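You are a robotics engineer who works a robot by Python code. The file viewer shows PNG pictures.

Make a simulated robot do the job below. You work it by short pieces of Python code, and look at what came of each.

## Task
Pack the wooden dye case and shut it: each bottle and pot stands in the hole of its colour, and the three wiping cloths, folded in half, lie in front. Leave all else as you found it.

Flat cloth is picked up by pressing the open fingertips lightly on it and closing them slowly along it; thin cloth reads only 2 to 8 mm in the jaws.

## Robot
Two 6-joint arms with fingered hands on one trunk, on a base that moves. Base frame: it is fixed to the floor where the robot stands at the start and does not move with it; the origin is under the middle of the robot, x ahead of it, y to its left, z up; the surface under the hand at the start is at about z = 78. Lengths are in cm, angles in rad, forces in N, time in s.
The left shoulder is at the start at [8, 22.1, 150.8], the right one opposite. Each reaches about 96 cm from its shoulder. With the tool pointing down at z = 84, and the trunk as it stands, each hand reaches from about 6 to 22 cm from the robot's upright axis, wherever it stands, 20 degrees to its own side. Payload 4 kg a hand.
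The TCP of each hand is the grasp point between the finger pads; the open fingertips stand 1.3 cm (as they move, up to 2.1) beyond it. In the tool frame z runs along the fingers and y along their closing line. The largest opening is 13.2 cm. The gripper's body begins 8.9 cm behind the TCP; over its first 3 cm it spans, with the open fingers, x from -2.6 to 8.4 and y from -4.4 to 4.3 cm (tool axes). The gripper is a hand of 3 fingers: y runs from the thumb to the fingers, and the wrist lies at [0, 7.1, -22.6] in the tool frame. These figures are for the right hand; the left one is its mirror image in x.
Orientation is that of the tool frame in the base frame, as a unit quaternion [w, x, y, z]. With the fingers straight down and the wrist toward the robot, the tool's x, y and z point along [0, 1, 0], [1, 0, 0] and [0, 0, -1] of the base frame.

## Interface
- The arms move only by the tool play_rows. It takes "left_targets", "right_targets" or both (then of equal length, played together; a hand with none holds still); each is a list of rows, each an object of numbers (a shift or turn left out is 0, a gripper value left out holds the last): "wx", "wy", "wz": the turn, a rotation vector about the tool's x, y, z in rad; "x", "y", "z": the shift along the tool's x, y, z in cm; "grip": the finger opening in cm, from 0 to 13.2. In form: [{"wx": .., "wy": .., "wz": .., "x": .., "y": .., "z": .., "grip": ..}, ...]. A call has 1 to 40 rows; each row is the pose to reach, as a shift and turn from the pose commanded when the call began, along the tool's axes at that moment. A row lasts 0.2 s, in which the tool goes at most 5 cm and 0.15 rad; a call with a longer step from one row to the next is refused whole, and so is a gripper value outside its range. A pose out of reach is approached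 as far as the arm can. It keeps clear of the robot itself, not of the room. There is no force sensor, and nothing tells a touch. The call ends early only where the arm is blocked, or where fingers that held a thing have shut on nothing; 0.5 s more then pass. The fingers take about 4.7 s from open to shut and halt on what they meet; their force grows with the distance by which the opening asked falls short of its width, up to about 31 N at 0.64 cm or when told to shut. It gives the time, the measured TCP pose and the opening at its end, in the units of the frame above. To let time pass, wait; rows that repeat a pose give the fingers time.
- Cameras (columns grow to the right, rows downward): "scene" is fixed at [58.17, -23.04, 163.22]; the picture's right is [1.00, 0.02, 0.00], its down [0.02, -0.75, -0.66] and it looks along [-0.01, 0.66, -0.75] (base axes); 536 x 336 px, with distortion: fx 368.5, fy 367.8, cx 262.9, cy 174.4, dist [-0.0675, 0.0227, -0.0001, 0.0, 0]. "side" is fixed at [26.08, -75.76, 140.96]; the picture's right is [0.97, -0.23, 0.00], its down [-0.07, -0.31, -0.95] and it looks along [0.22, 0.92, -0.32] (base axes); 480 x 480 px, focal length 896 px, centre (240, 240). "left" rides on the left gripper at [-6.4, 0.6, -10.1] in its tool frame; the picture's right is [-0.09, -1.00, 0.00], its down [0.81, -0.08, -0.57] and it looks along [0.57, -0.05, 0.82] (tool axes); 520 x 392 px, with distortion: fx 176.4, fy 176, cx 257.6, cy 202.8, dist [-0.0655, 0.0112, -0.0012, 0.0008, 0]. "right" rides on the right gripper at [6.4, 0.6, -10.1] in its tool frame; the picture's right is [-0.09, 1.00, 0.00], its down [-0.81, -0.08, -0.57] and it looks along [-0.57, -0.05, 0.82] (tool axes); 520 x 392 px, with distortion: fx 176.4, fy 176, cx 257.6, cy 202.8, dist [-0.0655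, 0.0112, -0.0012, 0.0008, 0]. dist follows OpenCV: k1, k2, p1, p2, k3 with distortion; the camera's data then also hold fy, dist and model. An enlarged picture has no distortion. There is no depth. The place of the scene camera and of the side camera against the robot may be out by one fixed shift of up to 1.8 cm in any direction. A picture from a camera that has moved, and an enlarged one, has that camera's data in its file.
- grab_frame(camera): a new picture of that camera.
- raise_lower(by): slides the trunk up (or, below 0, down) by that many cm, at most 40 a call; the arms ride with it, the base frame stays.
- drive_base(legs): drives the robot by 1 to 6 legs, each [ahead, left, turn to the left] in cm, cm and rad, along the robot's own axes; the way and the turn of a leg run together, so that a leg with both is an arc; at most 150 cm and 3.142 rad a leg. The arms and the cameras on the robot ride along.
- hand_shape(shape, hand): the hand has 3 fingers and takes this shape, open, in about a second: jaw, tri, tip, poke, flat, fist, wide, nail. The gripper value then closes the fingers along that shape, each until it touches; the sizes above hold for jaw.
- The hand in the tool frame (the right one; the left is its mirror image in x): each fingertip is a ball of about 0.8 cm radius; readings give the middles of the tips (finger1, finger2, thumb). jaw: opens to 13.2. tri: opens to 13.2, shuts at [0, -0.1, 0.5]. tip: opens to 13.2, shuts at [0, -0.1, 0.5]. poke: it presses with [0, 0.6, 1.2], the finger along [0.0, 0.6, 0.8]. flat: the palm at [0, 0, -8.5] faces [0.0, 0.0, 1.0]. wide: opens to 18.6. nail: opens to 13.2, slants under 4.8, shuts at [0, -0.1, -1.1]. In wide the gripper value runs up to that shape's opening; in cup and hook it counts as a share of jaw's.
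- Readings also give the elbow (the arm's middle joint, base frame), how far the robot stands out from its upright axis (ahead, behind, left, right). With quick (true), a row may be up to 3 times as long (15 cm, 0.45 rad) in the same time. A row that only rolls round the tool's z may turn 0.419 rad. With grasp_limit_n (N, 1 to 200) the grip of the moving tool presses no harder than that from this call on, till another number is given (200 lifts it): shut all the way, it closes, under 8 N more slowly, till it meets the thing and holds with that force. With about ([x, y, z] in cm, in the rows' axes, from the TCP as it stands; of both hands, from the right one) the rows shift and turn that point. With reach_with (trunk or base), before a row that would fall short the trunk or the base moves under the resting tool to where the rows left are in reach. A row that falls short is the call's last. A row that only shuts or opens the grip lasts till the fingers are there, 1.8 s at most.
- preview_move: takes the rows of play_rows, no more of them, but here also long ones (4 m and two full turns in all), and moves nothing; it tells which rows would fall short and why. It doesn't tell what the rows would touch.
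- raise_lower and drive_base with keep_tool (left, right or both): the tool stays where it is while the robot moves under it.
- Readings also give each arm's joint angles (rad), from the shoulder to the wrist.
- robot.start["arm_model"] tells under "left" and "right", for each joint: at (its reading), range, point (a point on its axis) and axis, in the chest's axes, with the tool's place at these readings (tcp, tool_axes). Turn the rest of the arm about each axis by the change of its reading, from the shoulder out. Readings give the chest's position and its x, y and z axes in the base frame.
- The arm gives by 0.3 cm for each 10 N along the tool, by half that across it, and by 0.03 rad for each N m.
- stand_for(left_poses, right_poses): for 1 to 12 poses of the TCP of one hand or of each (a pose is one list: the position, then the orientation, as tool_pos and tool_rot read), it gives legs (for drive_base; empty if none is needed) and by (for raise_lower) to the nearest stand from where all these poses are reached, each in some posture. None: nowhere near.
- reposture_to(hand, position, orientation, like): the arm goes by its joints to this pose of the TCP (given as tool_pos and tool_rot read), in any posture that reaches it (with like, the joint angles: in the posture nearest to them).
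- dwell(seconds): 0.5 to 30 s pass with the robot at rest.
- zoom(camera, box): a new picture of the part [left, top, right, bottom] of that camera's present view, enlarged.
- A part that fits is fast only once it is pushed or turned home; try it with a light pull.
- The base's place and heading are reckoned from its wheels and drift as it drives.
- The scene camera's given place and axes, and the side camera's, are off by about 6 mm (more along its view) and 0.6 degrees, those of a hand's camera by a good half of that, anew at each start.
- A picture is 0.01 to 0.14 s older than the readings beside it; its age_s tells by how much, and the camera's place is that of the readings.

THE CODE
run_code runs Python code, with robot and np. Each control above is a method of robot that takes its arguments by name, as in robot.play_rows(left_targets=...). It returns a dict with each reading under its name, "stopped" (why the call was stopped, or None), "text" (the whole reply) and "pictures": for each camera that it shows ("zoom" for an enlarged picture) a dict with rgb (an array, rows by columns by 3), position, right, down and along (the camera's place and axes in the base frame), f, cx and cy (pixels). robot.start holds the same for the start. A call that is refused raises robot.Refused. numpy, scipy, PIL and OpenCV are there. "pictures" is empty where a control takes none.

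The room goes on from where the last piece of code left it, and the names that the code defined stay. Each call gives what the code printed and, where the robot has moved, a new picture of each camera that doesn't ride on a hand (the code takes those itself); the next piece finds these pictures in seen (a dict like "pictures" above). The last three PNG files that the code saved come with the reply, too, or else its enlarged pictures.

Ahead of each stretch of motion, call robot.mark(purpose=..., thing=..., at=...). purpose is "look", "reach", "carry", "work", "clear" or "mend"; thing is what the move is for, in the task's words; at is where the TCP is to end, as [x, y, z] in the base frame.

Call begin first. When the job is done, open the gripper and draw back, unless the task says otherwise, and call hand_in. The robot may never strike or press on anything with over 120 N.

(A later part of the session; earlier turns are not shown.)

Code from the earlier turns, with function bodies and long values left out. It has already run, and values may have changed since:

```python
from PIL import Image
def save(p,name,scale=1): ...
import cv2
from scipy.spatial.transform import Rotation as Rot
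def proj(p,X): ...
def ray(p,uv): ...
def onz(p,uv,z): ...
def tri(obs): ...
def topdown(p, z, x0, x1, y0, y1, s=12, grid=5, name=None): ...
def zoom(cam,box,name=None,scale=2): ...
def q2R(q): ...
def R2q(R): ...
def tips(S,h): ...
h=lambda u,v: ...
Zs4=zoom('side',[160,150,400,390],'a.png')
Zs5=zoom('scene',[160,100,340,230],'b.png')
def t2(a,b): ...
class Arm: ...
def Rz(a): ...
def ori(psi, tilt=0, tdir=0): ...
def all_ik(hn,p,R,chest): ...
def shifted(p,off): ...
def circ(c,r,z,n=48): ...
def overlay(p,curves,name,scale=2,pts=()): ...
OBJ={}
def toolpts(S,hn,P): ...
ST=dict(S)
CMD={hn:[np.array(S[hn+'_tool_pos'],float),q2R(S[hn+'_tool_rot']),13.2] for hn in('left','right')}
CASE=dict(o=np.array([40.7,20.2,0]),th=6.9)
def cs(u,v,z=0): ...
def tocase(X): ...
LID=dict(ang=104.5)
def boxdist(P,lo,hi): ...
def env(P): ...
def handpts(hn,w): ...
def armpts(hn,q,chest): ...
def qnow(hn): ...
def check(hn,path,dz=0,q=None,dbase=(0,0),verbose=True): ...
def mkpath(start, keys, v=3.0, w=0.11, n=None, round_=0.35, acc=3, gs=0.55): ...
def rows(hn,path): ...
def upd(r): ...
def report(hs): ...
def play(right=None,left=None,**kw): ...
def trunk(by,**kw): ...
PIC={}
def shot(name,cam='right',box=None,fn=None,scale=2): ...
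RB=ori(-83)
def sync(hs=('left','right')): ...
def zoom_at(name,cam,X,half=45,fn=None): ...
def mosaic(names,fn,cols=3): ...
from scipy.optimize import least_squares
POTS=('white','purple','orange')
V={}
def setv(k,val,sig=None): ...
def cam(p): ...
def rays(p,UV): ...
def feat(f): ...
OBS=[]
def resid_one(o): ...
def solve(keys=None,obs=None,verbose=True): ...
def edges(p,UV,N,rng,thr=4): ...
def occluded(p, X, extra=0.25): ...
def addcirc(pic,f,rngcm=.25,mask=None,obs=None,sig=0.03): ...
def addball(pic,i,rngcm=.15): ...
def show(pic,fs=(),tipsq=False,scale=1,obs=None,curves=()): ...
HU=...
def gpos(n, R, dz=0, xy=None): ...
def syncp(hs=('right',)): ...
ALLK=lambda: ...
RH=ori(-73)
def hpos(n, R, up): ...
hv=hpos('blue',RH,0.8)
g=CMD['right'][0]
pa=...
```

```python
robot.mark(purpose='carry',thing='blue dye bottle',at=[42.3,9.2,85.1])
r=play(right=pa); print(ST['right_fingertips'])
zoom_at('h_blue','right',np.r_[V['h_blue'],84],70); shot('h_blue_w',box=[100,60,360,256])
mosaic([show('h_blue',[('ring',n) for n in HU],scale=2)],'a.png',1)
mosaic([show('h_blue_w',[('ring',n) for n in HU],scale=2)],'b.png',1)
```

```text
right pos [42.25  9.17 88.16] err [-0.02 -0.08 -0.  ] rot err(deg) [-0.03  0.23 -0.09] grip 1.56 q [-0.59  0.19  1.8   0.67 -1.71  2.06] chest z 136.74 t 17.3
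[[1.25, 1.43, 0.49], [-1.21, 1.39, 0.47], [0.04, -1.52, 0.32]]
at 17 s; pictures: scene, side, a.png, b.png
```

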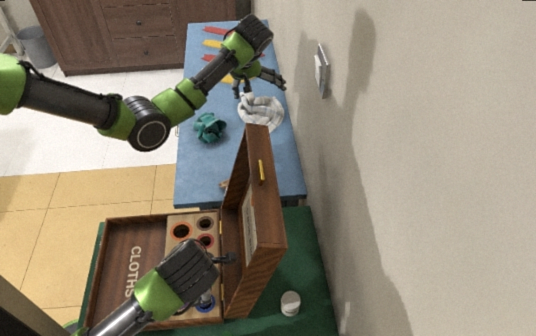

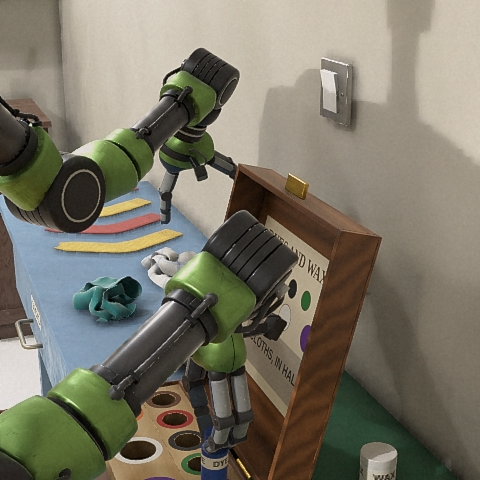

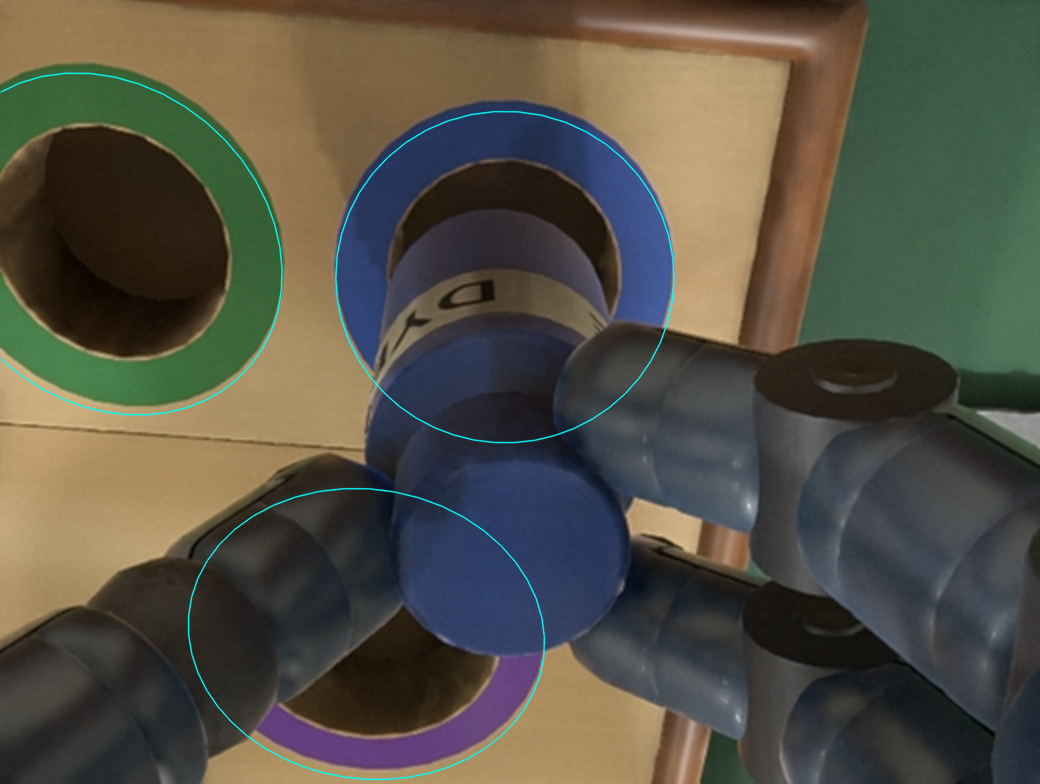

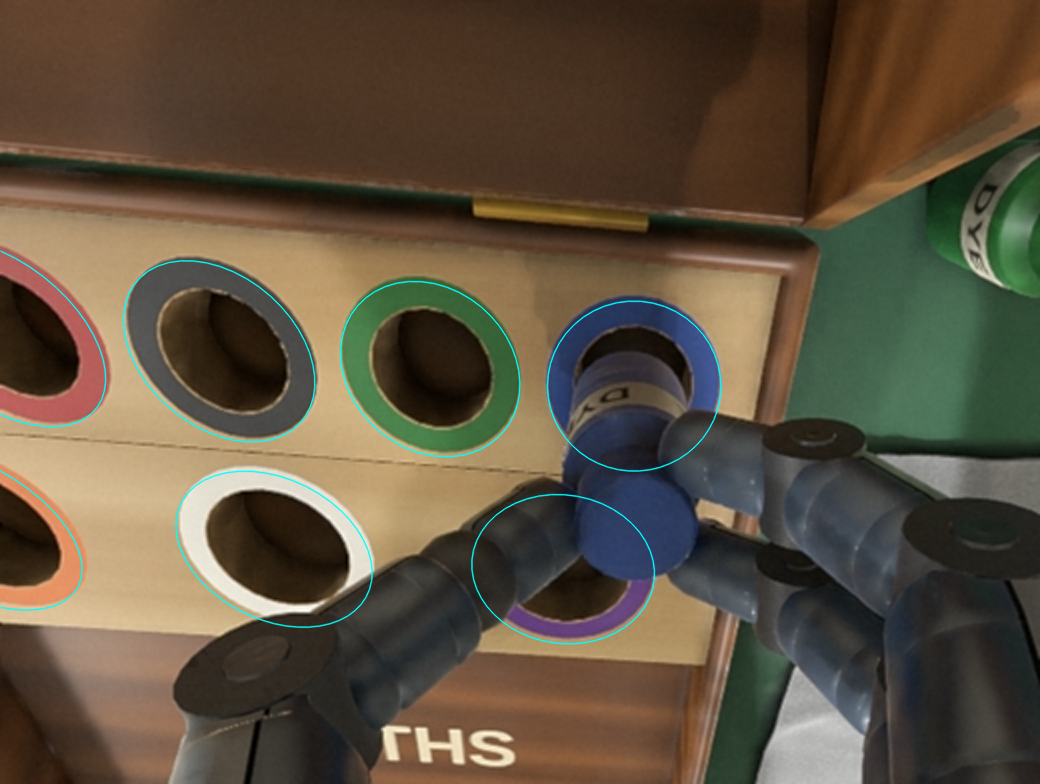

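```python
def circ3(c,a,r,n=72):
    e1=np.cross(a,[0.01,1,0.02]); e1/=np.linalg.norm(e1); e2=np.cross(a,e1); t=np.linspace(0,2*np.pi,n+1)
    return c+r*(np.cos(t)[:,None]*e1+np.sin(t)[:,None]*e2)
def dims(n): return (V['rp'][0],V['rpb'][0],V['hp'][0]) if n in POTS else (V['rc'][0],V['rb'][0],V['hb'][0])
def heldfit(pic,n,Rg,x0=None,verbose=True):
    # Rg: tool orientation at which the thing stands upright. returns foot centre and axis (base frame)
    p=cam(pic); rt,rb,H=dims(n); dn=Rg.T@np.array([0,0,-1.]); off=.65 if n in POTS else .62
    g0=np.array([p['tips'][:,0].mean()*0,(0.05 if n in POTS else 0.08),0.43]); x=np.zeros(5) if x0 is None else x0
    def geo(x):
        a=Rot.from_rotvec([x[3],x[4],0]).apply(dn); c=g0+x[:3]-a*off
        return p['tp']+p['tR']@c,p['tp']+p['tR']@(c+a*(H-.05)),p['tR']@a
    for it,rg in enumerate((.3,.15,.1)):
        ct,cb,a=geo(x); E=[]
        for c,r,sg in((ct,rt,-1),(cb,rb,1)):
            X=circ3(c,a,r)[:-1]; uv,d=proj(p,X); tg=np.roll(uv,-1,0)-np.roll(uv,1,0); N=np.c_[tg[:,1],-tg[:,0]]; N/=np.linalg.norm(N,axis=1)[:,None]
            fc=((X-c)*(p['position']-X)).sum(1)/r/np.linalg.norm(p['position']-X,axis=1)
            m=(fc*sg>(.1 if sg>0 else 0.0))
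            if sg>0: m&=~occluded(p,X,0.1)
            E.append(edges(PIC[pic],uv[m],N[m],rg*p['f']/d.mean(),thr=2.5))
        def res(x):
            ct,cb,a=geo(x); o=[]
            for c,r,e in((ct,rt,E[0]),(cb,rb,E[1])):
                if len(e)==0: continue
                org,d=rays(p,e); s=((c-org)@a)/(d@a); o.append((np.linalg.norm(org+d*s[:,None]-c,axis=1)-r)/0.02/np.sqrt(len(e)/4))
            return np.concatenate(o+[x/np.array([.05,.2,.12,.05,.05])])
        x=least_squares(res,x,loss='cauchy',f_scale=.5).x
    ct,cb,a=geo(x)
    im=show(pic,[('ring',k) for k in HU],scale=2,curves=[circ3(ct,a,rt),circ3(cb,a,rb)])
    for e in E:
        for u in e: cv2.circle(im,(int(round(u[0]*2+.5)),int(round(u[1]*2+.5))),2,(255,0,0),-1)
    if verbose: print('held',n,'shift',x[:3],'tilt deg',np.degrees(x[3:]),'foot',cb,'axis',a.round(3),'hole',V['h_'+n],'zi',V['zi'],'foot-hole',cb[:2]-V['h_'+n])
    return cb,a,im
PLACED=[]
def cylmask(p,cyls):
    def m(X,uv):
        ok=np.ones(len(X),bool); o=p['position']
        for c,r,z0,z1 in cyls:
            for z in np.linspace(z0,z1,14):
                s=(z-o[2])/(X[:,2]-o[2]); Q=o[:2]+(X[:,:2]-o[:2])*s[:,None]; ok&=~((np.linalg.norm(Q-c,axis=1)<r+.3)&(s<1))
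        return ok
    return m
def holesfit(pic,n,names,rg=.25,held=True):
    p=cam(pic); cyl=[(V['h_'+k],dims(k)[1],V['zi'][0]+.3,78.9+dims(k)[2]) for k in PLACED]
    if held: rt,rb,H=dims(n); cyl.append((p['tp'][:2],rb,p['tp'][2]+.2-H,p['tp'][2]+.2))
    for k in names: addcirc(pic,('ring',k),rg,mask=cylmask(p,cyl),sig=.02)
for nm in('h_blue','h_blue_w'): PIC[nm]['pose']='pose_hb'
setv('pose_hb',np.zeros(6),1)
for it in range(2):
    holesfit('h_blue','blue',['blue','green','purple'],.25-.12*it); holesfit('h_blue_w','blue',['red','black','green','white','orange','purple'],.25-.12*it)
    solve(ALLK(),verbose=it==1)
cb,a,im=heldfit('h_blue','blue',RB); Image.fromarray(im).save('a.png')
```

```text
cost 53.6 n 2665
  right_t [-0.19  0.12 -0.59] +- [0.04 0.03 0.05];  right_r [-0.26  0.14 -0.13] +- [0.06 0.06 0.12];  scene_t [-1.44 -0.68  0.84] +- [0.31 0.29 0.34];  scene_r [-0.32  0.14 -0.01] +- [0.22 0.23 0.15];  side_t [-1.53 -0.45 -0.03] +- [0.4  0.34 0.36];  side_r [-0.5  -0.03 -0.23] +- [0.16 0.17 0.2 ];  zt [78.08] +- [0.07];  hp [4.58] +- [0.06];  hb [6.44] +- [0.05];  rp [2.16] +- [0.02];  rpb [2.12] +- [0.02];  rc [1.12] +- [0.01];  rb [1.5] +- [0.02];  rtip [0.85] +- [0.02];  white [62.06  9.63] +- [0.03 0.03];  blue [61.95  3.09] +- [0.02 0.02];  green [48.39  0.65] +- [0.04 0.03];  purple [55.38 -3.2 ] +- [0.03 0.02];  black [ 51.56 -11.89] +- [0.05 0.05];  brown [ 58.88 -11.36] +- [0.04 0.04];  orange [ 64.35 -17.01] +- [0.04 0.05];  red [ 71.37 -13.49] +- [0.04 0.04];  zi [80.97] +- [0.1];  rr [2.39] +- [0.01];  Rr [3.] +- [0.01];  h_brown [39.7  31.08] +- [0.1  0.12];  h_red [40.35 25.6 ] +- [0.09 0.1 ];  h_black [41.02 20.12] +- [0.08 0.08];  h_green [41.69 14.64] +- [0.07 0.07];  h_blue [42.36  9.16] +- [0.07 0.06];  h_orange [33.63 28.52] +- [0.11 0.11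];  h_white [34.75 19.36] +- [0.1  0.08];  h_purple [35.86 10.2 ] +- [0.09 0.07];
held blue shift [-0.01  0.01 -0.1 ] tilt deg [ 1.89 -0.48] foot [42.14  9.25 82.06] axis [-0.02  0.03 -1.  ] hole [42.36  9.16] zi [80.97] foot-hole [-0.22  0.08]
at 17 s; pictures: a.png
```

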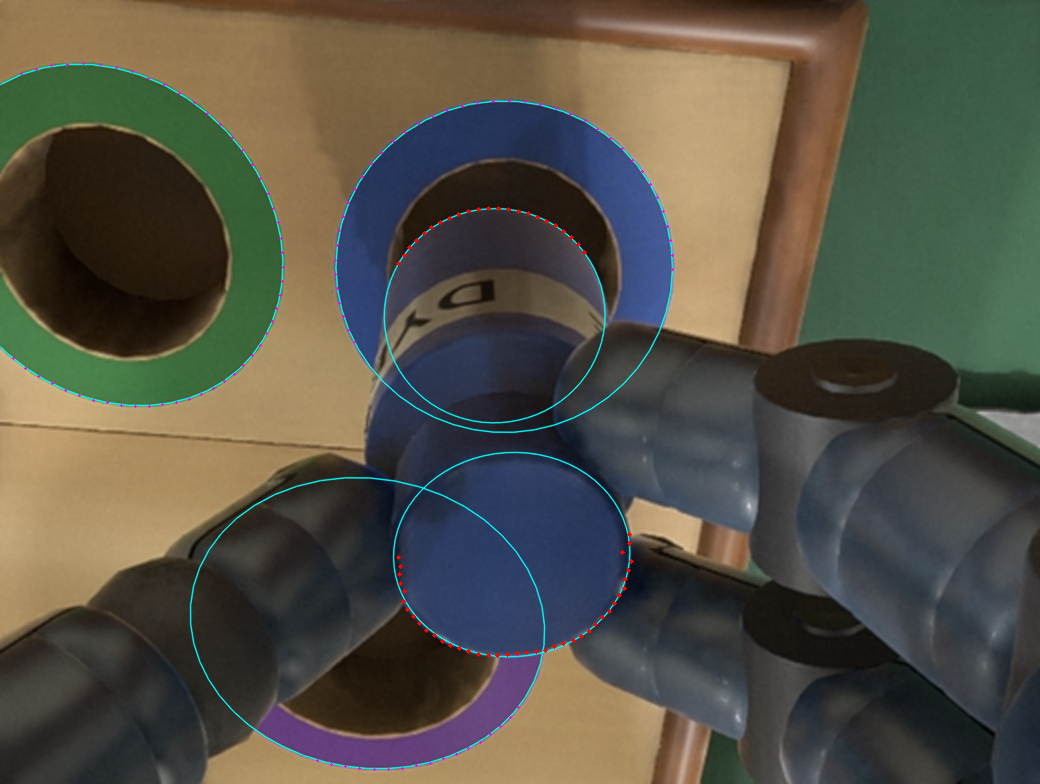

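```python
p=cam('h_blue')
for uv in[(62,228),(110,280),(165,300),(215,292)]:
    print([round(float(np.linalg.norm(onz(p,h(*uv),z)[:2]-V['h_green'])),2) for z in(78.1,78.4,78.7,79.0)])
for uv in[(100,126),(229,250),(130,357),(190,165)]: print('hole r',np.linalg.norm(onz(p,h(*uv),V['zi'][0])[:2]-V['h_green']))
```

```text
[1.73, 1.61, 1.48, 1.35]
[1.78, 1.64, 1.5, 1.36]
[1.81, 1.7, 1.59, 1.48]
[1.81, 1.74, 1.68, 1.63]
hole r 1.6275679992945409
hole r 1.6496973354136606
hole r 1.6198721241665095
hole r 1.692286837563924
at 17 s; pictures: none, as the robot has not moved
```

```python
ZF=78.45
def insert_path(n,cb,a,zend=ZF+.12,up=.45):
    p=np.array(ST['right_tool_pos']); Rm=q2R(ST['right_tool_rot'])
    ax=np.cross(a,[0,0,-1.]); D=Rot.from_rotvec(ax).as_matrix()
    foot=D@(cb-p); R=D@CMD['right'][1]; e=CMD['right'][0]-p
    T=lambda z:np.r_[V['h_'+n],z]-foot+e
    zi=V['zi'][0]; z1=min(cb[2],zi+up+.25)
    pa=[((CMD['right'][0]+T(z1))/2,Rot.from_rotvec(ax/2).as_matrix()@CMD['right'][1],0),(T(z1),R,0),(T(zi+up),R,0),(T(zi+.1),R,0),(T(zi-.3),R,0),(T(zi-.8),R,0),(T(zi-1.4),R,0),(T(zend+.45),R,0),(T(zend),R,0)]
    return pa
pa=insert_path('blue',cb,a); check('right',pa)
r=play(right=pa); print(ST['right_fingertips'])
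zoom_at('i_blue','right',np.r_[V['h_blue'],82.5],70)
def inpic(pic,n,zfoot=ZF):
    rt,rb,H=dims(n); c=V['h_'+n]
    return show(pic,[('ring',k) for k in HU],scale=2,curves=[circ(c,rt,zfoot+H),circ(c,rb,V['zi'][0])])
Image.fromarray(inpic('i_blue','blue')).save('a.png')
```

```text
right 9 rows; ikerr 0.01 margin 0.30 (0, 4) dq 0.02 q [-0.61  0.17  1.72  0.62 -1.63  2.01] {'hand-lid': (2.5, 8, 21), 'hand-case': (1.7, 8, 12)}
right pos [42.35  9.26 84.82] err [-0.   -0.08  0.15] rot err(deg) [ 0.07  0.07 -0.09] grip 1.56 q [-0.61  0.17  1.73  0.63 -1.63  2.  ] chest z 136.75 t 19.5
[[1.25, 1.43, 0.49], [-1.21, 1.39, 0.47], [0.04, -1.52, 0.32]]
at 20 s; pictures: scene, side, a.png
```

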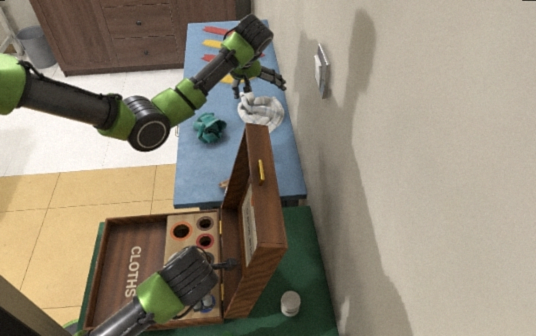

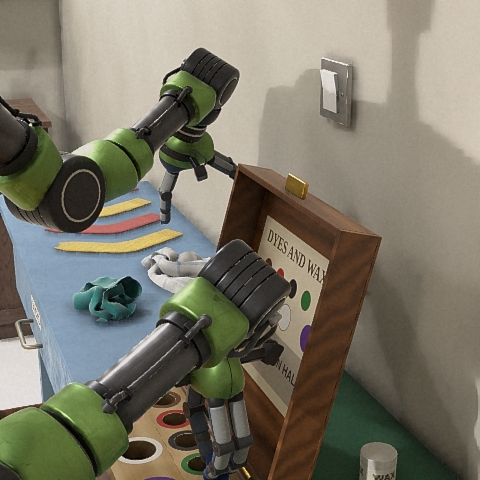

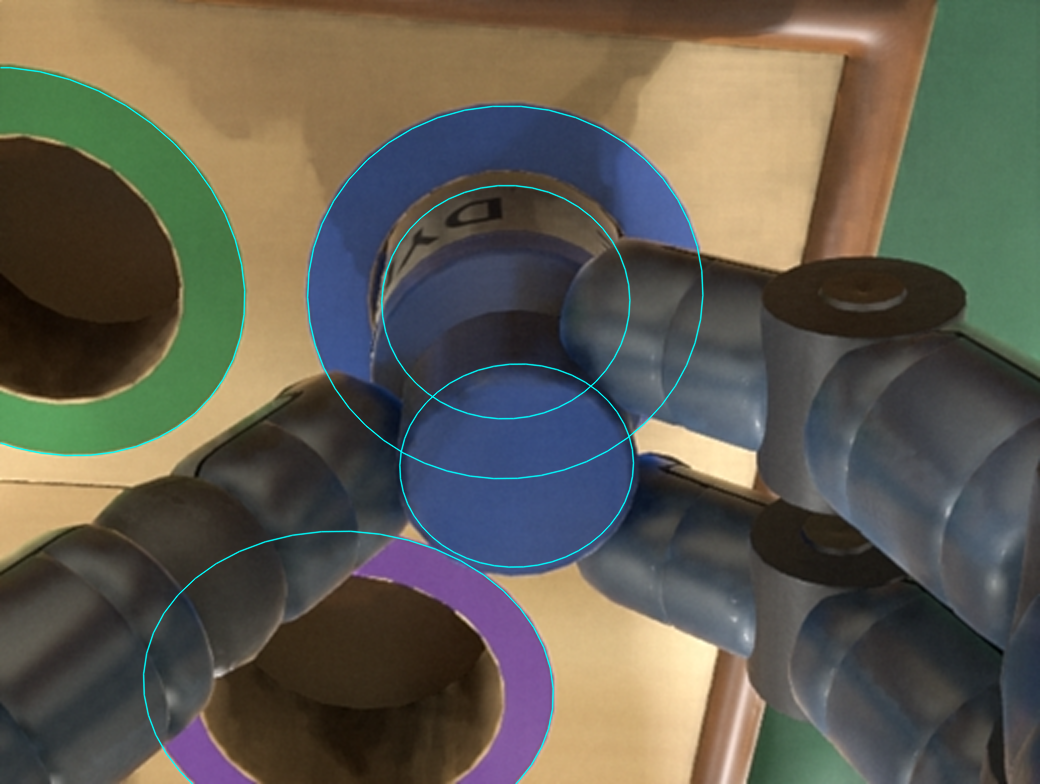

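```python
CASE['o']=np.r_[V['h_black'],0]; d=V['h_brown']-V['h_blue']; CASE['th']=float(np.degrees(np.arctan2(-d[0],d[1]))); print(CASE)
for nm,p,c in(('sd4',Zs4,'side'),('sc5',Zs5,'scene')): p['cam']=c; PIC[nm]=p
def T2(*o):
    X,r=tri([(cam(n),h(*uv)) for n,uv in o]); return X,tocase(X),r
print('top right rim',T2(('sd4',(724,319)),('sc_holes',(940,207))))
print('top left rim',T2(('sd4',(317,54)),('sc5',(516,118))))
print('top left back',T2(('sd4',(446,77)),('sc5',(627,132))))
print('tab far',T2(('sd4',(520,95)),('sc5',(589,307))))
print('tab near',T2(('sd4',(589,135)),('sc5',(602,407))))
print('bottom left rim',T2(('sd6',(622,412)),('sc5',(389,556))))
print('bottom right rim',T2(('h_blue_w',(805,228)),('sc_holes',(755,619))))
print('bottom right back',T2(('s0z',(319,288)),('sc_holes',(872,620))))
print('case back right top',T2(('h_blue_w',(819,245)),('sc_holes',(748,612))))
for nm,uv in(('front left top',(107,73)),('insert left',(447,59)),('insert right',(398,640))): print(nm,tocase(onz(cam('sc_holes'),h(*uv),81.5 if 'front' in nm else 80.97)))
for nm,uv in(('front right top',(381,614)),('front left top',(489,128))): print(nm,tocase(onz(cam('sc_case'),h(*uv),81.5)))
for nm,uv in(('floor front right',(428,597)),('floor front left',(513,160)),('floor back left',(757,143))): print(nm,tocase(onz(cam('sc_case'),h(*uv),78.6)))
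for tl in(0,5,8):
  for psi in(-83,-70):
    RW=ori(psi,tl,97); g=gpos('white',RW); print(tl,psi,end=' ')
    check('right',mkpath((g+[0,-9,6],RW,5.4),[(g+[0,-2,3.2],RW),(g+[0,0,2.2],RW),(g,RW)],v=1))
```

```text
{'o': array([41.02, 20.12,  0.  ]), 'th': 6.929030406203348}
top right rim (array([ 55.26,   7.06, 111.81]), array([ 12.55, -14.69, 111.81]), array([0.06, 0.06]))
top left rim (array([ 51.56,  36.68, 111.8 ]), array([ 12.45,  15.16, 111.8 ]), array([0.01, 0.01]))
top left back (array([ 56.24,  37.32, 110.57]), array([ 17.18,  15.23, 110.57]), array([0.05, 0.05]))
tab far (array([ 54.95,  24.29, 113.35]), array([ 14.33,   2.45, 113.35]), array([0.07, 0.07]))
tab near (array([ 55.56,  19.34, 113.39]), array([ 14.34,  -2.53, 113.39]), array([0.06, 0.06]))
bottom left rim (array([43.65, 35.35, 81.69]), array([ 4.44, 14.79, 81.69]), array([0.05, 0.05]))
bottom right rim (array([47.12,  5.79, 80.68]), array([  4.32, -14.96,  80.68]), array([0.09, 0.09]))
bottom right back (array([51.98,  6.01, 80.41]), array([  9.17, -15.33,  80.41]), array([0.09, 0.09]))
case back right top (array([46.94,  5.65, 81.87]), array([  4.13, -15.08,  81.87]), array([0.09, 0.09]))
front left top [-27.02  15.    81.5 ]
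insert left [-10.26  14.53  80.97]
insert right [-10.19 -14.47  80.97]
front right top [-27.06 -14.78  81.5 ]
front left top [-27.08  14.96  81.5 ]
floor front right [-26.1  -13.06  78.6 ]
floor front left [-26.4  14.4  78.6]
floor back left [-10.9   14.15  78.6 ]
0 -83 right 15 rows; ikerr 0.01 margin 0.35 (0, 4) dq 0.04 q [-0.42  0.65  0.91  0.68 -1.37  1.8 ] {'hand-lid': (1.0, 8, 23), 'hand-wall': (1.3, 11, 21), 'arm-lid': (1.3, 11, 19)}
0 -70 right 15 rows; ikerr 0.01 margin 0.24 (0, 4) dq 0.04 q [-0.42  0.72  0.78  0.7  -1.48  1.58] {'hand-lid': (1.3, 9, 23), 'hand-wall': (1.4, 14, 21), 'arm-lid': (2.2, 11, 19), 'arm-wall': (4.2, 11, 18)}
5 -83 right 15 rows; ikerr 0.01 margin 0.36 (0, 4) dq 0.03 q [-0.39  0.63  0.92  0.77 -1.37  1.75] {'hand-lid': (1.3, 10, 23), 'hand-wall': (1.3, 11, 21), 'arm-lid': (3.1, 11, 19)}
5 -70 right 15 rows; ikerr 0.01 margin 0.24 (0, 4) dq 0.04 q [-0.39  0.7   0.8   0.79 -1.48  1.54] {'hand-lid': (1.7, 10, 23), 'hand-wall': (1.4, 14, 21), 'arm-lid': (3.8, 11, 19), 'arm-wall': (4.2, 11, 18)}
8 -83 right 15 rows; ikerr 0.01 margin 0.37 (0, 4) dq 0.03 q [-0.37  0.62  0.92  0.82 -1.37  1.72] {'hand-lid': (1.5, 10, 23), 'hand-wall': (1.3, 11, 21), 'arm-lid': (4.3, 11, 19)}
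8 -70 right 15 rows; ikerr 0.01 margin 0.25 (0, 4) dq 0.04 q [-0.37  0.69  0.8   0.84 -1.48  1.51] {'hand-lid': (2.0, 10, 23), 'hand-wall': (1.4, 14, 21), 'arm-lid': (4.9, 11, 19), 'arm-wall': (4.2, 11, 18)}
at 20 s; pictures: none, as the robot has not moved
```

```python
def env(P):
    c=tocase(P); out={}
    a=np.radians(LID['ang']); e1=np.array([-np.cos(a),0,np.sin(a)]); e3=np.array([np.sin(a),0,np.cos(a)])
    d=c-np.array([4.6,0,81.7]); L=np.stack([d@e1,d[:,1],d@e3],-1); W=15.0
    out['lid']=np.min([boxdist(L,np.array(l),np.array(u)) for l,u in [((0,-W,4.2),(31.1,W,4.9)),((0,-W,0),(31.1,-W+.7,4.9)),((0,W-.7,0),(31.1,W,4.9)),((0,-W,0),(.7,W,4.9)),((30.4,-W,0),(31.1,W,4.9)),((31,-2.5,1.1),(33.2,2.5,1.8))]],0)
    out['wall']=(np.array([71.9,11.7,0])-P)@np.array([np.cos(.121),np.sin(.121),0])
    out['case']=np.min([boxdist(c,np.array(l),np.array(u)) for l,u in [((-10.25,-W,78),(4.1,W,81)),((-27.1,-W,78),(4.1,-W+.7,81.6)),((-27.1,W-.7,78),(4.1,W,81.6)),((-27.1,-W,78),(-26.4,W,81.6))]],0)
    ds=[np.full(len(P),99.)]
    for n in OBJ:
        if n in IGN: continue
        xy=V['h_'+n] if n in PLACED else V[n]; z0=78.6 if n in PLACED else 78.08; rt,rb,H=dims(n)
        rr=np.linalg.norm(P[:,:2]-xy,axis=1)
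        for r_,zt in((rt,z0+H),(rb,z0+H-1.5)):
            a_,b_=rr-r_,P[:,2]-zt; ds.append(np.where((a_<0)&(b_<0),np.maximum(a_,b_),np.hypot(np.maximum(a_,0),np.maximum(b_,0))))
    out['things']=np.min(ds,0)
    return out
GD=dict(pot=.85,bot=.62)
def gpos(n,R,dz=0,xy=None):
    pot=n in POTS; xy=V[n] if xy is None else xy
    zc=V['zt'][0]+(V['hp'][0]-GD['pot'] if pot else V['hb'][0]-GD['bot'])+dz
    return np.r_[xy,zc]-R@np.array([0,0.05 if pot else 0.12,0.43])
PLACED.append('blue'); IGN=['blue','white']
RW=ori(-70); g=gpos('white',RW); c=CMD['right'][0]; Rc=CMD['right'][1]
op=[(c,Rc,2.9)]
pa=mkpath(op[-1],[(c+[-.3,0,2.6],Rc,3.0,1.5),((40.3,3,89.3),ori(-76),4),((44,-2.5,89.3),ori(-80),5.4),((56,-3,88.5),ori(-78),5.4),((61.8,0.5,86.5),ori(-72),5.4),(g+[0,-2,2.9],RW,5.4,2.5),(g+[0,0,2.2],RW,5.4,1.2),(g,RW,5.4,1.0)],v=3.4,round_=.25)
check('right',pa); print(g)
```

```text
right 22 rows; ikerr 0.01 margin 0.16 (8, 4) dq 0.17 q [-0.42  0.72  0.77  0.7  -1.47  1.58] {'hand-lid': (1.3, 16, 23), 'hand-wall': (1.4, 21, 21), 'hand-case': (2.2, 0, 6), 'hand-things': (3.1, 9, 12), 'arm-lid': (1.9, 18, 17), 'arm-wall': (4.2, 18, 18)}
[62.05  9.68 82.25]
at 20 s; pictures: none, as the robot has not moved
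```

```python
def release(n,w,rise=2.8):
    c,Rc,_=CMD['right']; robot.mark(purpose='clear',thing=name(n),at=(c+[0,0,rise]).round(1).tolist())
    pa=[(c,Rc,w)]+mkpath((c,Rc,w),[(c+[0,0,rise],Rc,w)],v=1.5,acc=1)
    play(right=pa); 
    if n not in PLACED: PLACED.append(n)
    zoom_at('r_'+n,'right',np.r_[V['h_'+n],82.5],70); return inpic('r_'+n,n,78.6)
def name(n): return n+(' wax pot' if n in POTS else ' dye bottle')
def grasp(n,pa,F=10):
    robot.mark(purpose='reach',thing=name(n),at=pa[-1][0].round(1).tolist())
    play(right=pa+[pa[-1]]+[(pa[-1][0],pa[-1][1],0.0)]*2,grasp_limit_n=F); print(ST['right_fingertips'])
    zoom_at('g_'+n,'right',np.r_[V[n],81.5],70)
    return show('g_'+n,[('top',n),('bot',n)],False,scale=2)
im1=release('blue',2.9)
pa=mkpath(CMD['right'],[((40.3,3,89.3),ori(-76),4),((44,-2.5,89.3),ori(-80),5.4),((56,-3,88.5),ori(-78),5.4),((61.8,0.5,86.5),ori(-72),5.4),(g+[0,-2,2.9],RW,5.4,2.5),(g+[0,0,2.2],RW,5.4,1.2),(g,RW,5.4,1.0)],v=3.4,round_=.25)
check('right',pa)
im2=grasp('white',pa)
Image.fromarray(im1).save('a.png'); Image.fromarray(im2).save('b.png')
```

```text
right pos [42.36  9.31 87.53] err [ 0.01 -0.03  0.06] rot err(deg) [ 0.07  0.07 -0.09] grip 2.95 q [-0.61  0.18  1.79  0.63 -1.69  2.05] chest z 136.74 t 21.8
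right 21 rows; ikerr 0.01 margin 0.16 (6, 4) dq 0.15 q [-0.42  0.72  0.77  0.7  -1.47  1.58] {'hand-lid': (1.2, 15, 23), 'hand-wall': (1.4, 20, 21), 'hand-case': (4.7, 0, 6), 'hand-things': (3.1, 7, 12), 'arm-lid': (1.9, 17, 17), 'arm-wall': (4.2, 17, 18)}
right pos [62.11  9.68 82.21] err [ 0.06 -0.   -0.04] rot err(deg) [-0.17  0.32  0.15] grip 3.79 q [-0.42  0.73  0.77  0.7  -1.47  1.58] chest z 136.74 t 27.7
[[1.15, 2.6, 0.57], [-1.18, 2.56, 0.52], [0.02, -2.7, 0.28]]
at 28 s; pictures: scene, side, a.png, b.png
```

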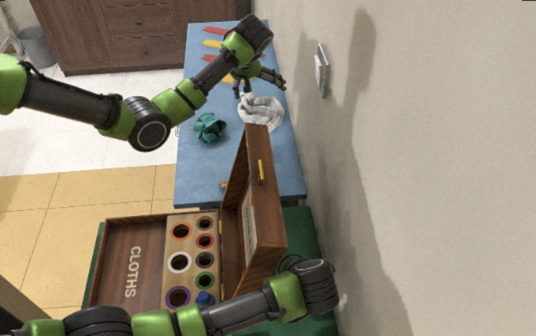

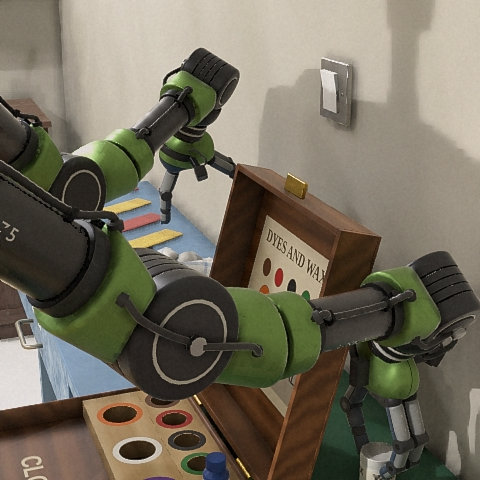

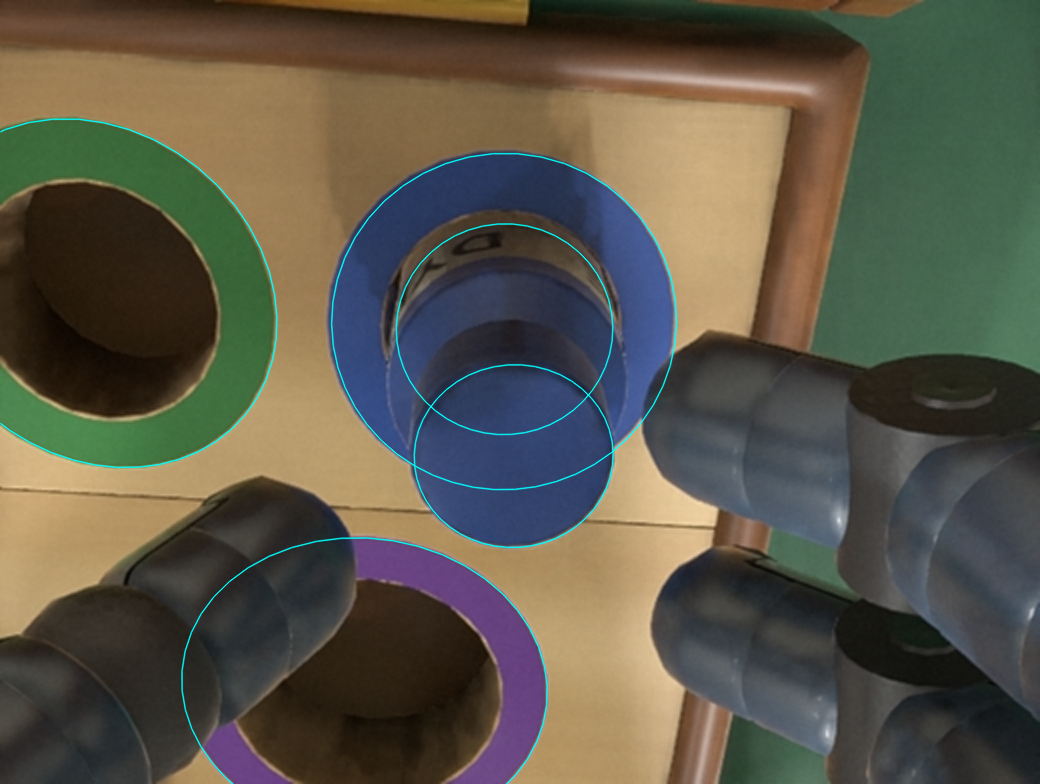

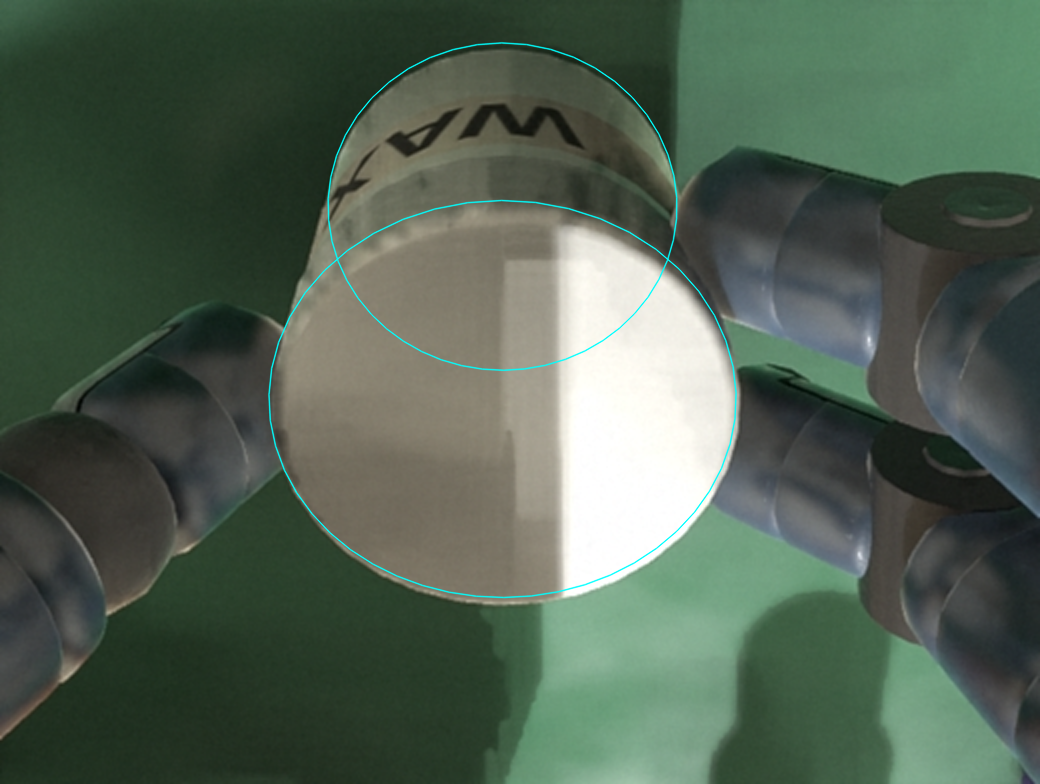

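```python
def heldcheck(n,path,Rg):
    rt,rb,H=dims(n); dn=Rg.T@np.array([0,0,-1.]); worst={}
    for i,(p,R,w) in enumerate(path):
        if i<1: continue
        a=R@dn; foot=p+R@np.array([0,0,.43])+a*(H-(GD['pot'] if n in POTS else GD['bot']))
        P=np.vstack([circ3(foot-a*k,a,rb,12) for k in(0,1.5,3)])
        for k,d in env(P).items():
            if k not in worst or d.min()<worst[k][0]: worst[k]=(round(float(d.min()),1),i)
    print('  held',worst)
def hover(n,Rg):
    zoom_at('h_'+n,'right',np.r_[V['h_'+n],83.5],75)
    PIC['h_'+n]['pose']='pose_'+n; setv('pose_'+n,np.zeros(6),1)
    p=cam('h_'+n); near=[k for k in HU if np.linalg.norm(V['h_'+k]-V['h_'+n])<10]
    for it in range(2):
        holesfit('h_'+n,n,near,.2-.08*it); solve(['pose_'+n],[o for o in OBS if o['pic']=='h_'+n],verbose=False)
    print('pose corr',V['pose_'+n]*[.05,.05,.05,.115,.115,.115])
    return heldfit('h_'+n,n,Rg)
import inspect
def heldfit(pic,n,Rg,x0=None,verbose=True):
    p=cam(pic); rt,rb,H=dims(n); dn=Rg.T@np.array([0,0,-1.]); off=GD['pot'] if n in POTS else GD['bot']
    g0=np.array([0,(0.05 if n in POTS else 0.08),0.36]); x=np.zeros(5) if x0 is None else x0
    e=V[p['pose']] if 'pose' in p else np.zeros(6); tR=Rot.from_rotvec(e[3:]*.002).as_matrix()@p['tR']; tp=p['position']-tR@(p['tR'].T@(PIC[pic]['position']-p['tp'])+V['right_t'])
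    def geo(x):
        a=Rot.from_rotvec([x[3],x[4],0]).apply(dn); c=g0+x[:3]-a*off
        return tp+tR@c,tp+tR@(c+a*(H-.05)),tR@a
    for it,rg in enumerate((.3,.15,.1)):
        ct,cb,a=geo(x); E=[]
        for c,r,sg in((ct,rt,-1),(cb,rb,1)):
            X=circ3(c,a,r)[:-1]; uv,d=proj(p,X); tg=np.roll(uv,-1,0)-np.roll(uv,1,0); N=np.c_[tg[:,1],-tg[:,0]]; N/=np.linalg.norm(N,axis=1)[:,None]
            fc=((X-c)*(p['position']-X)).sum(1)/r/np.linalg.norm(p['position']-X,axis=1)
            m=(fc*sg>(.06 if sg>0 else 0.0))
            if sg>0: m&=~occluded(p,X,0.1)
            E.append(edges(PIC[pic],uv[m],N[m],rg*p['f']/d.mean(),thr=2.5))
        def res(x):
            ct,cb,a=geo(x); o=[]
            for c,r,e in((ct,rt,E[0]),(cb,rb,E[1])):
                if len(e)==0: continue
                org,d=rays(p,e); s=((c-org)@a)/(d@a); o.append((np.linalg.norm(org+d*s[:,None]-c,axis=1)-r)/0.02/np.sqrt(len(e)/4))
            return np.concatenate(o+[x/np.array([.05,.2,.12,.05,.05])])
        x=least_squares(res,x,loss='cauchy',f_scale=.5).x
    ct,cb,a=geo(x)
    im=show(pic,[('ring',k) for k in HU],scale=2,curves=[circ3(ct,a,rt),circ3(cb,a,rb)])
    for e in E:
        for u in e: cv2.circle(im,(int(round(u[0]*2+.5)),int(round(u[1]*2+.5))),2,(255,0,0),-1)
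    if verbose: print('held',n,'shift',x[:3],'tilt deg',np.degrees(x[3:]),'foot',cb,'axis',a.round(3),'foot-hole',cb[:2]-V['h_'+n])
    return cb,a,im
IGN=['white']; RH=ori(-80); hv=hpos('white',RH,0.8); g=CMD['right'][0]
pa=mkpath(CMD['right'],[(g+[0,-.3,1.8],RW,0,1.2),((62,3,86.3),RW,0,2.6),((60,-2,89.8),ori(-74),0),((52,-3.2,90.6),ori(-78),0),((41,-1.5,90.6),RH,0),((35.5,8,89),RH,0),(hv+[0,-1.5,1.6],RH,0),(hv,RH,0,1.2)],v=3.6,round_=.25)
check('right',pa); heldcheck('white',pa,RW)
robot.mark(purpose='carry',thing=name('white'),at=[34.7,19.4,82.8])
play(right=pa); cb,a,im=hover('white',RW); Image.fromarray(im).save('a.png')
```

```text
right 22 rows; ikerr 0.01 margin 0.12 (9, 4) dq 0.16 q [-0.89  0.18  1.73  0.51 -1.43  2.35] {'hand-lid': (1.5, 2, 23), 'hand-wall': (1.4, 1, 21), 'hand-case': (3.6, 21, 0), 'hand-things': (4.6, 15, 0), 'arm-lid': (2.0, 0, 17), 'arm-wall': (4.2, 0, 18)}
  held {'lid': (6.4, 10), 'wall': (7.9, 1), 'case': (0.8, 21), 'things': (1.9, 10)}
right pos [34.7  19.32 85.93] err [-0.04 -0.09 -0.  ] rot err(deg) [-0.12  0.1   0.33] grip 3.77 q [-0.89  0.19  1.73  0.51 -1.44  2.34] chest z 136.74 t 32.5
pose corr [ 0.02  0.01  0.01  0.   -0.03 -0.14]
held white shift [-0.11 -0.01 -0.05] tilt deg [0.49 0.09] foot [34.61 19.31 81.93] axis [-0.    0.01 -1.  ] foot-hole [-0.13 -0.05]
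at 32 s; pictures: scene, side, a.png
```

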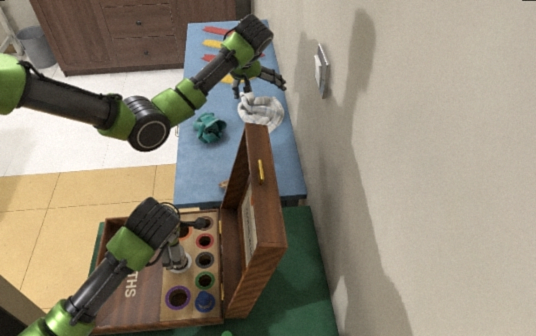

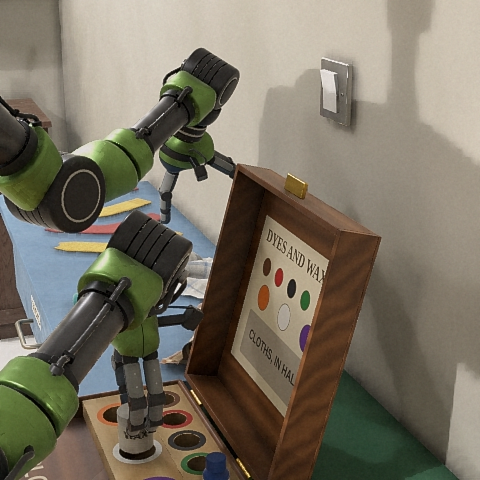

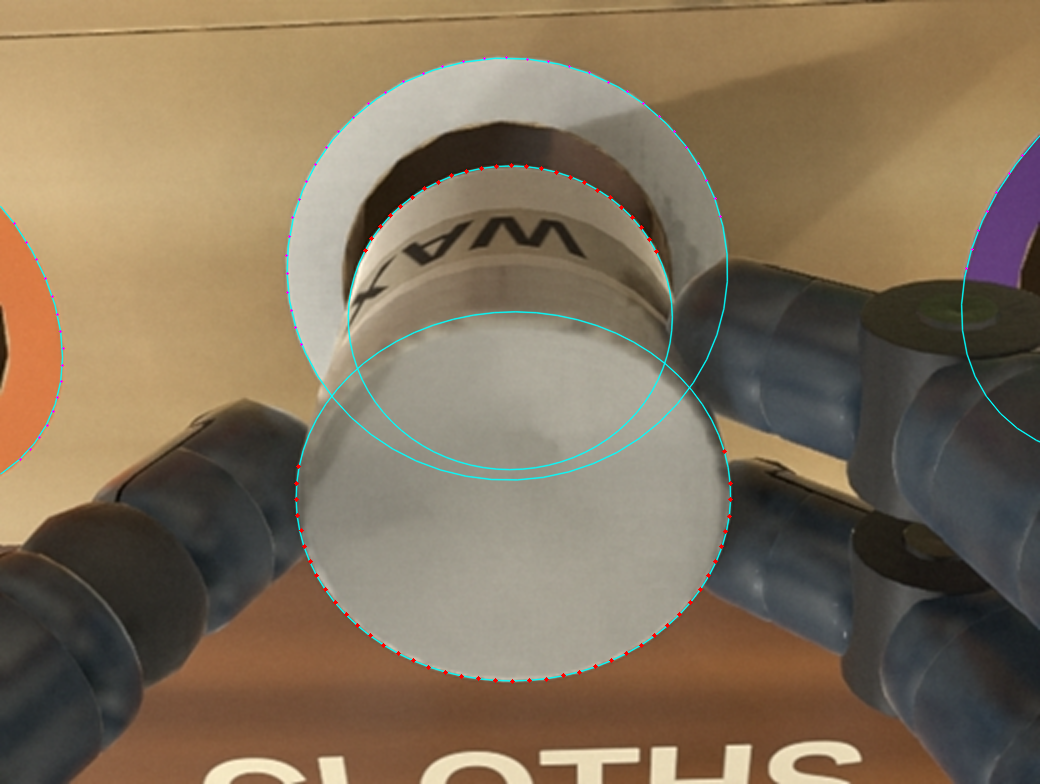

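```python
def insert(n,cb,a):
    pa=insert_path(n,cb,a,zend=78.7); check('right',pa)
    play(right=pa); print(ST['right_fingertips'])
    zoom_at('i_'+n,'right',np.r_[V['h_'+n],82],70)
    cb2,a2,im=heldfit('i_'+n,n,RG,verbose=False)
    return inpic('i_'+n,n,78.7)
RG=RW
Image.fromarray(insert('white',cb,a)).save('a.png')
```

```text
right 9 rows; ikerr 0.01 margin 0.57 (0, 4) dq 0.01 q [-0.89  0.18  1.65  0.51 -1.36  2.3 ] {'hand-case': (0.3, 8, 12)}
right pos [34.8  19.45 82.76] err [-0.06 -0.03  0.06] rot err(deg) [0.26 0.18 0.33] grip 3.77 q [-0.89  0.17  1.65  0.52 -1.36  2.29] chest z 136.74 t 34.6
[[1.15, 2.6, 0.57], [-1.18, 2.56, 0.52], [0.02, -2.7, 0.28]]
at 35 s; pictures: scene, side, a.png
```

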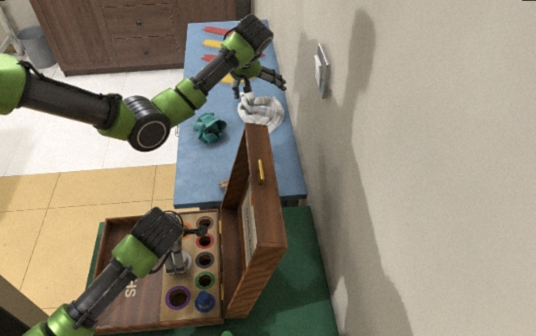

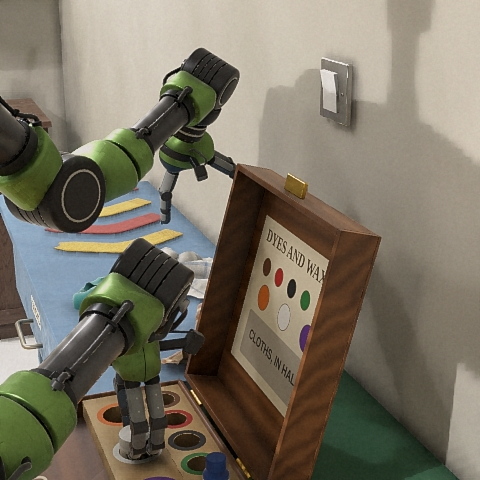

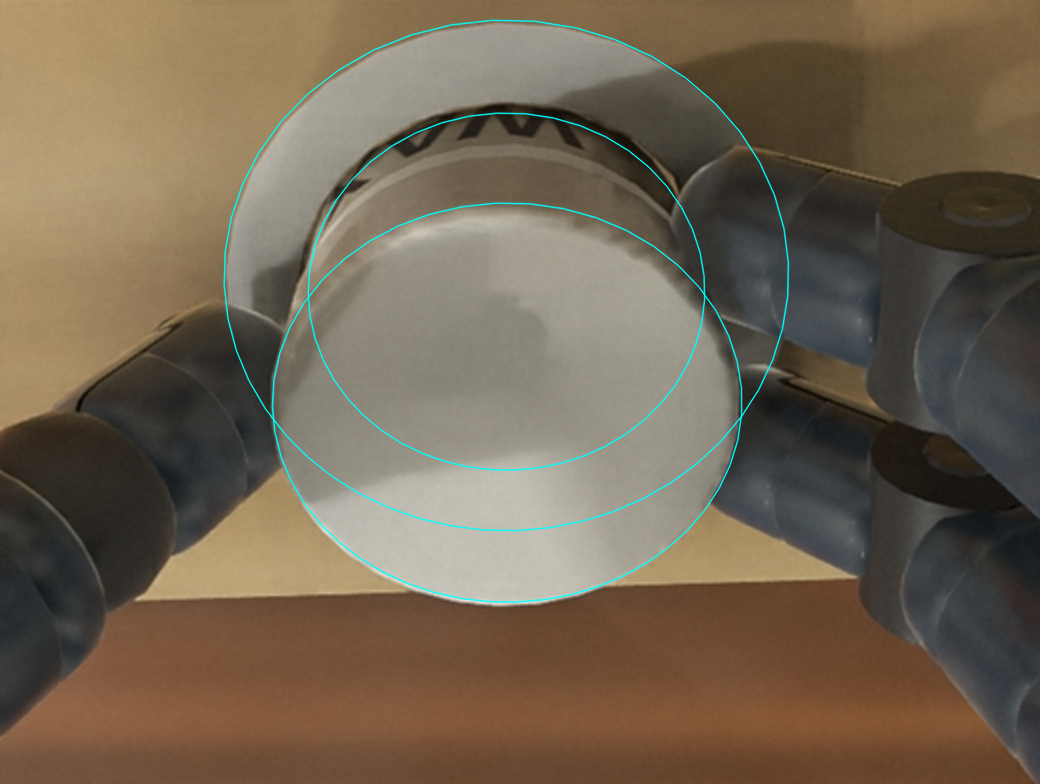

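```python
im1=release('white',5.2,2.6)
n='purple'; IGN=[n]; RG=ori(-80); g=gpos(n,RG)
pa=mkpath(CMD['right'],[((35,13,87.8),RG,5.4),((38,3,88.3),RG,5.4),((45,-3.5,88),RG,5.4),(g+[-3,-.2,5],RG,5.4),(g+[0,0,2.6],RG,5.4,2),(g,RG,5.4,1.1)],v=3.6,round_=.25)
check('right',pa)
im2=grasp(n,pa)
hv=hpos(n,RG,0.8)
pa=mkpath(CMD['right'],[(g+[0,0,3],RG,0,1.5),(g+[-2,-.5,7.6],RG,0),((47,-3.5,90.5),RG,0),((39,-.5,90),RG,0),(hv+[0,-2.5,2],RG,0),(hv,RG,0,1.2)],v=3.4,round_=.25)
check('right',pa); heldcheck(n,pa,RG)
if ST['right_grip_width']>3.4:
    robot.mark(purpose='carry',thing=name(n),at=(hv-[0,0,3.1]).round(1).tolist())
    play(right=pa); cb,a,im=hover(n,RG); Image.fromarray(im).save('b.png')
mosaic([cv2.resize(im1,None,fx=.5,fy=.5),cv2.resize(im2,None,fx=.5,fy=.5)],'a.png',2)
```

```text
right pos [34.84 19.41 85.35] err [-0.02 -0.07  0.05] rot err(deg) [-0.2   0.14  0.33] grip 5.11 q [-0.89  0.19  1.71  0.51 -1.43  2.33] chest z 136.74 t 36.8
right 17 rows; ikerr 0.00 margin 0.19 (9, 4) dq 0.11 q [-0.24  0.32  1.43  0.7  -1.67  1.74] {'hand-lid': (3.9, 10, 15), 'hand-case': (3.1, 0, 12), 'hand-things': (1.1, 0, 12)}
right pos [55.36 -3.22 82.28] err [-0.01 -0.07  0.03] rot err(deg) [-0.14  0.33  0.33] grip 3.62 q [-0.24  0.33  1.43  0.7  -1.68  1.74] chest z 136.74 t 41.8
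[[1.23, 2.72, 0.53], [-1.17, 2.76, 0.52], [-0.01, -2.48, 0.35]]
right 17 rows; ikerr 0.01 margin 0.13 (6, 4) dq 0.11 q [-0.72  0.04  1.92  0.58 -1.55  2.23] {'hand-case': (3.6, 16, 0), 'hand-things': (3.2, 15, 0)}
  held {'lid': (7.1, 6), 'wall': (16.1, 1), 'case': (0.8, 16), 'things': (1.9, 6)}
right pos [35.85 10.13 85.97] err [-0.   -0.12  0.04] rot err(deg) [-0.25  0.21  0.33] grip 3.55 q [-0.72  0.04  1.92  0.58 -1.55  2.22] chest z 136.74 t 45.5
pose corr [-0.01 -0.    0.01 -0.01  0.02 -0.09]
held purple shift [0.03 0.04 0.08] tilt deg [0.87 0.95] foot [35.91 10.1  81.86] axis [ 0.01  0.01 -1.  ] foot-hole [ 0.05 -0.1 ]
at 45 s; pictures: scene, side, b.png, a.png
```

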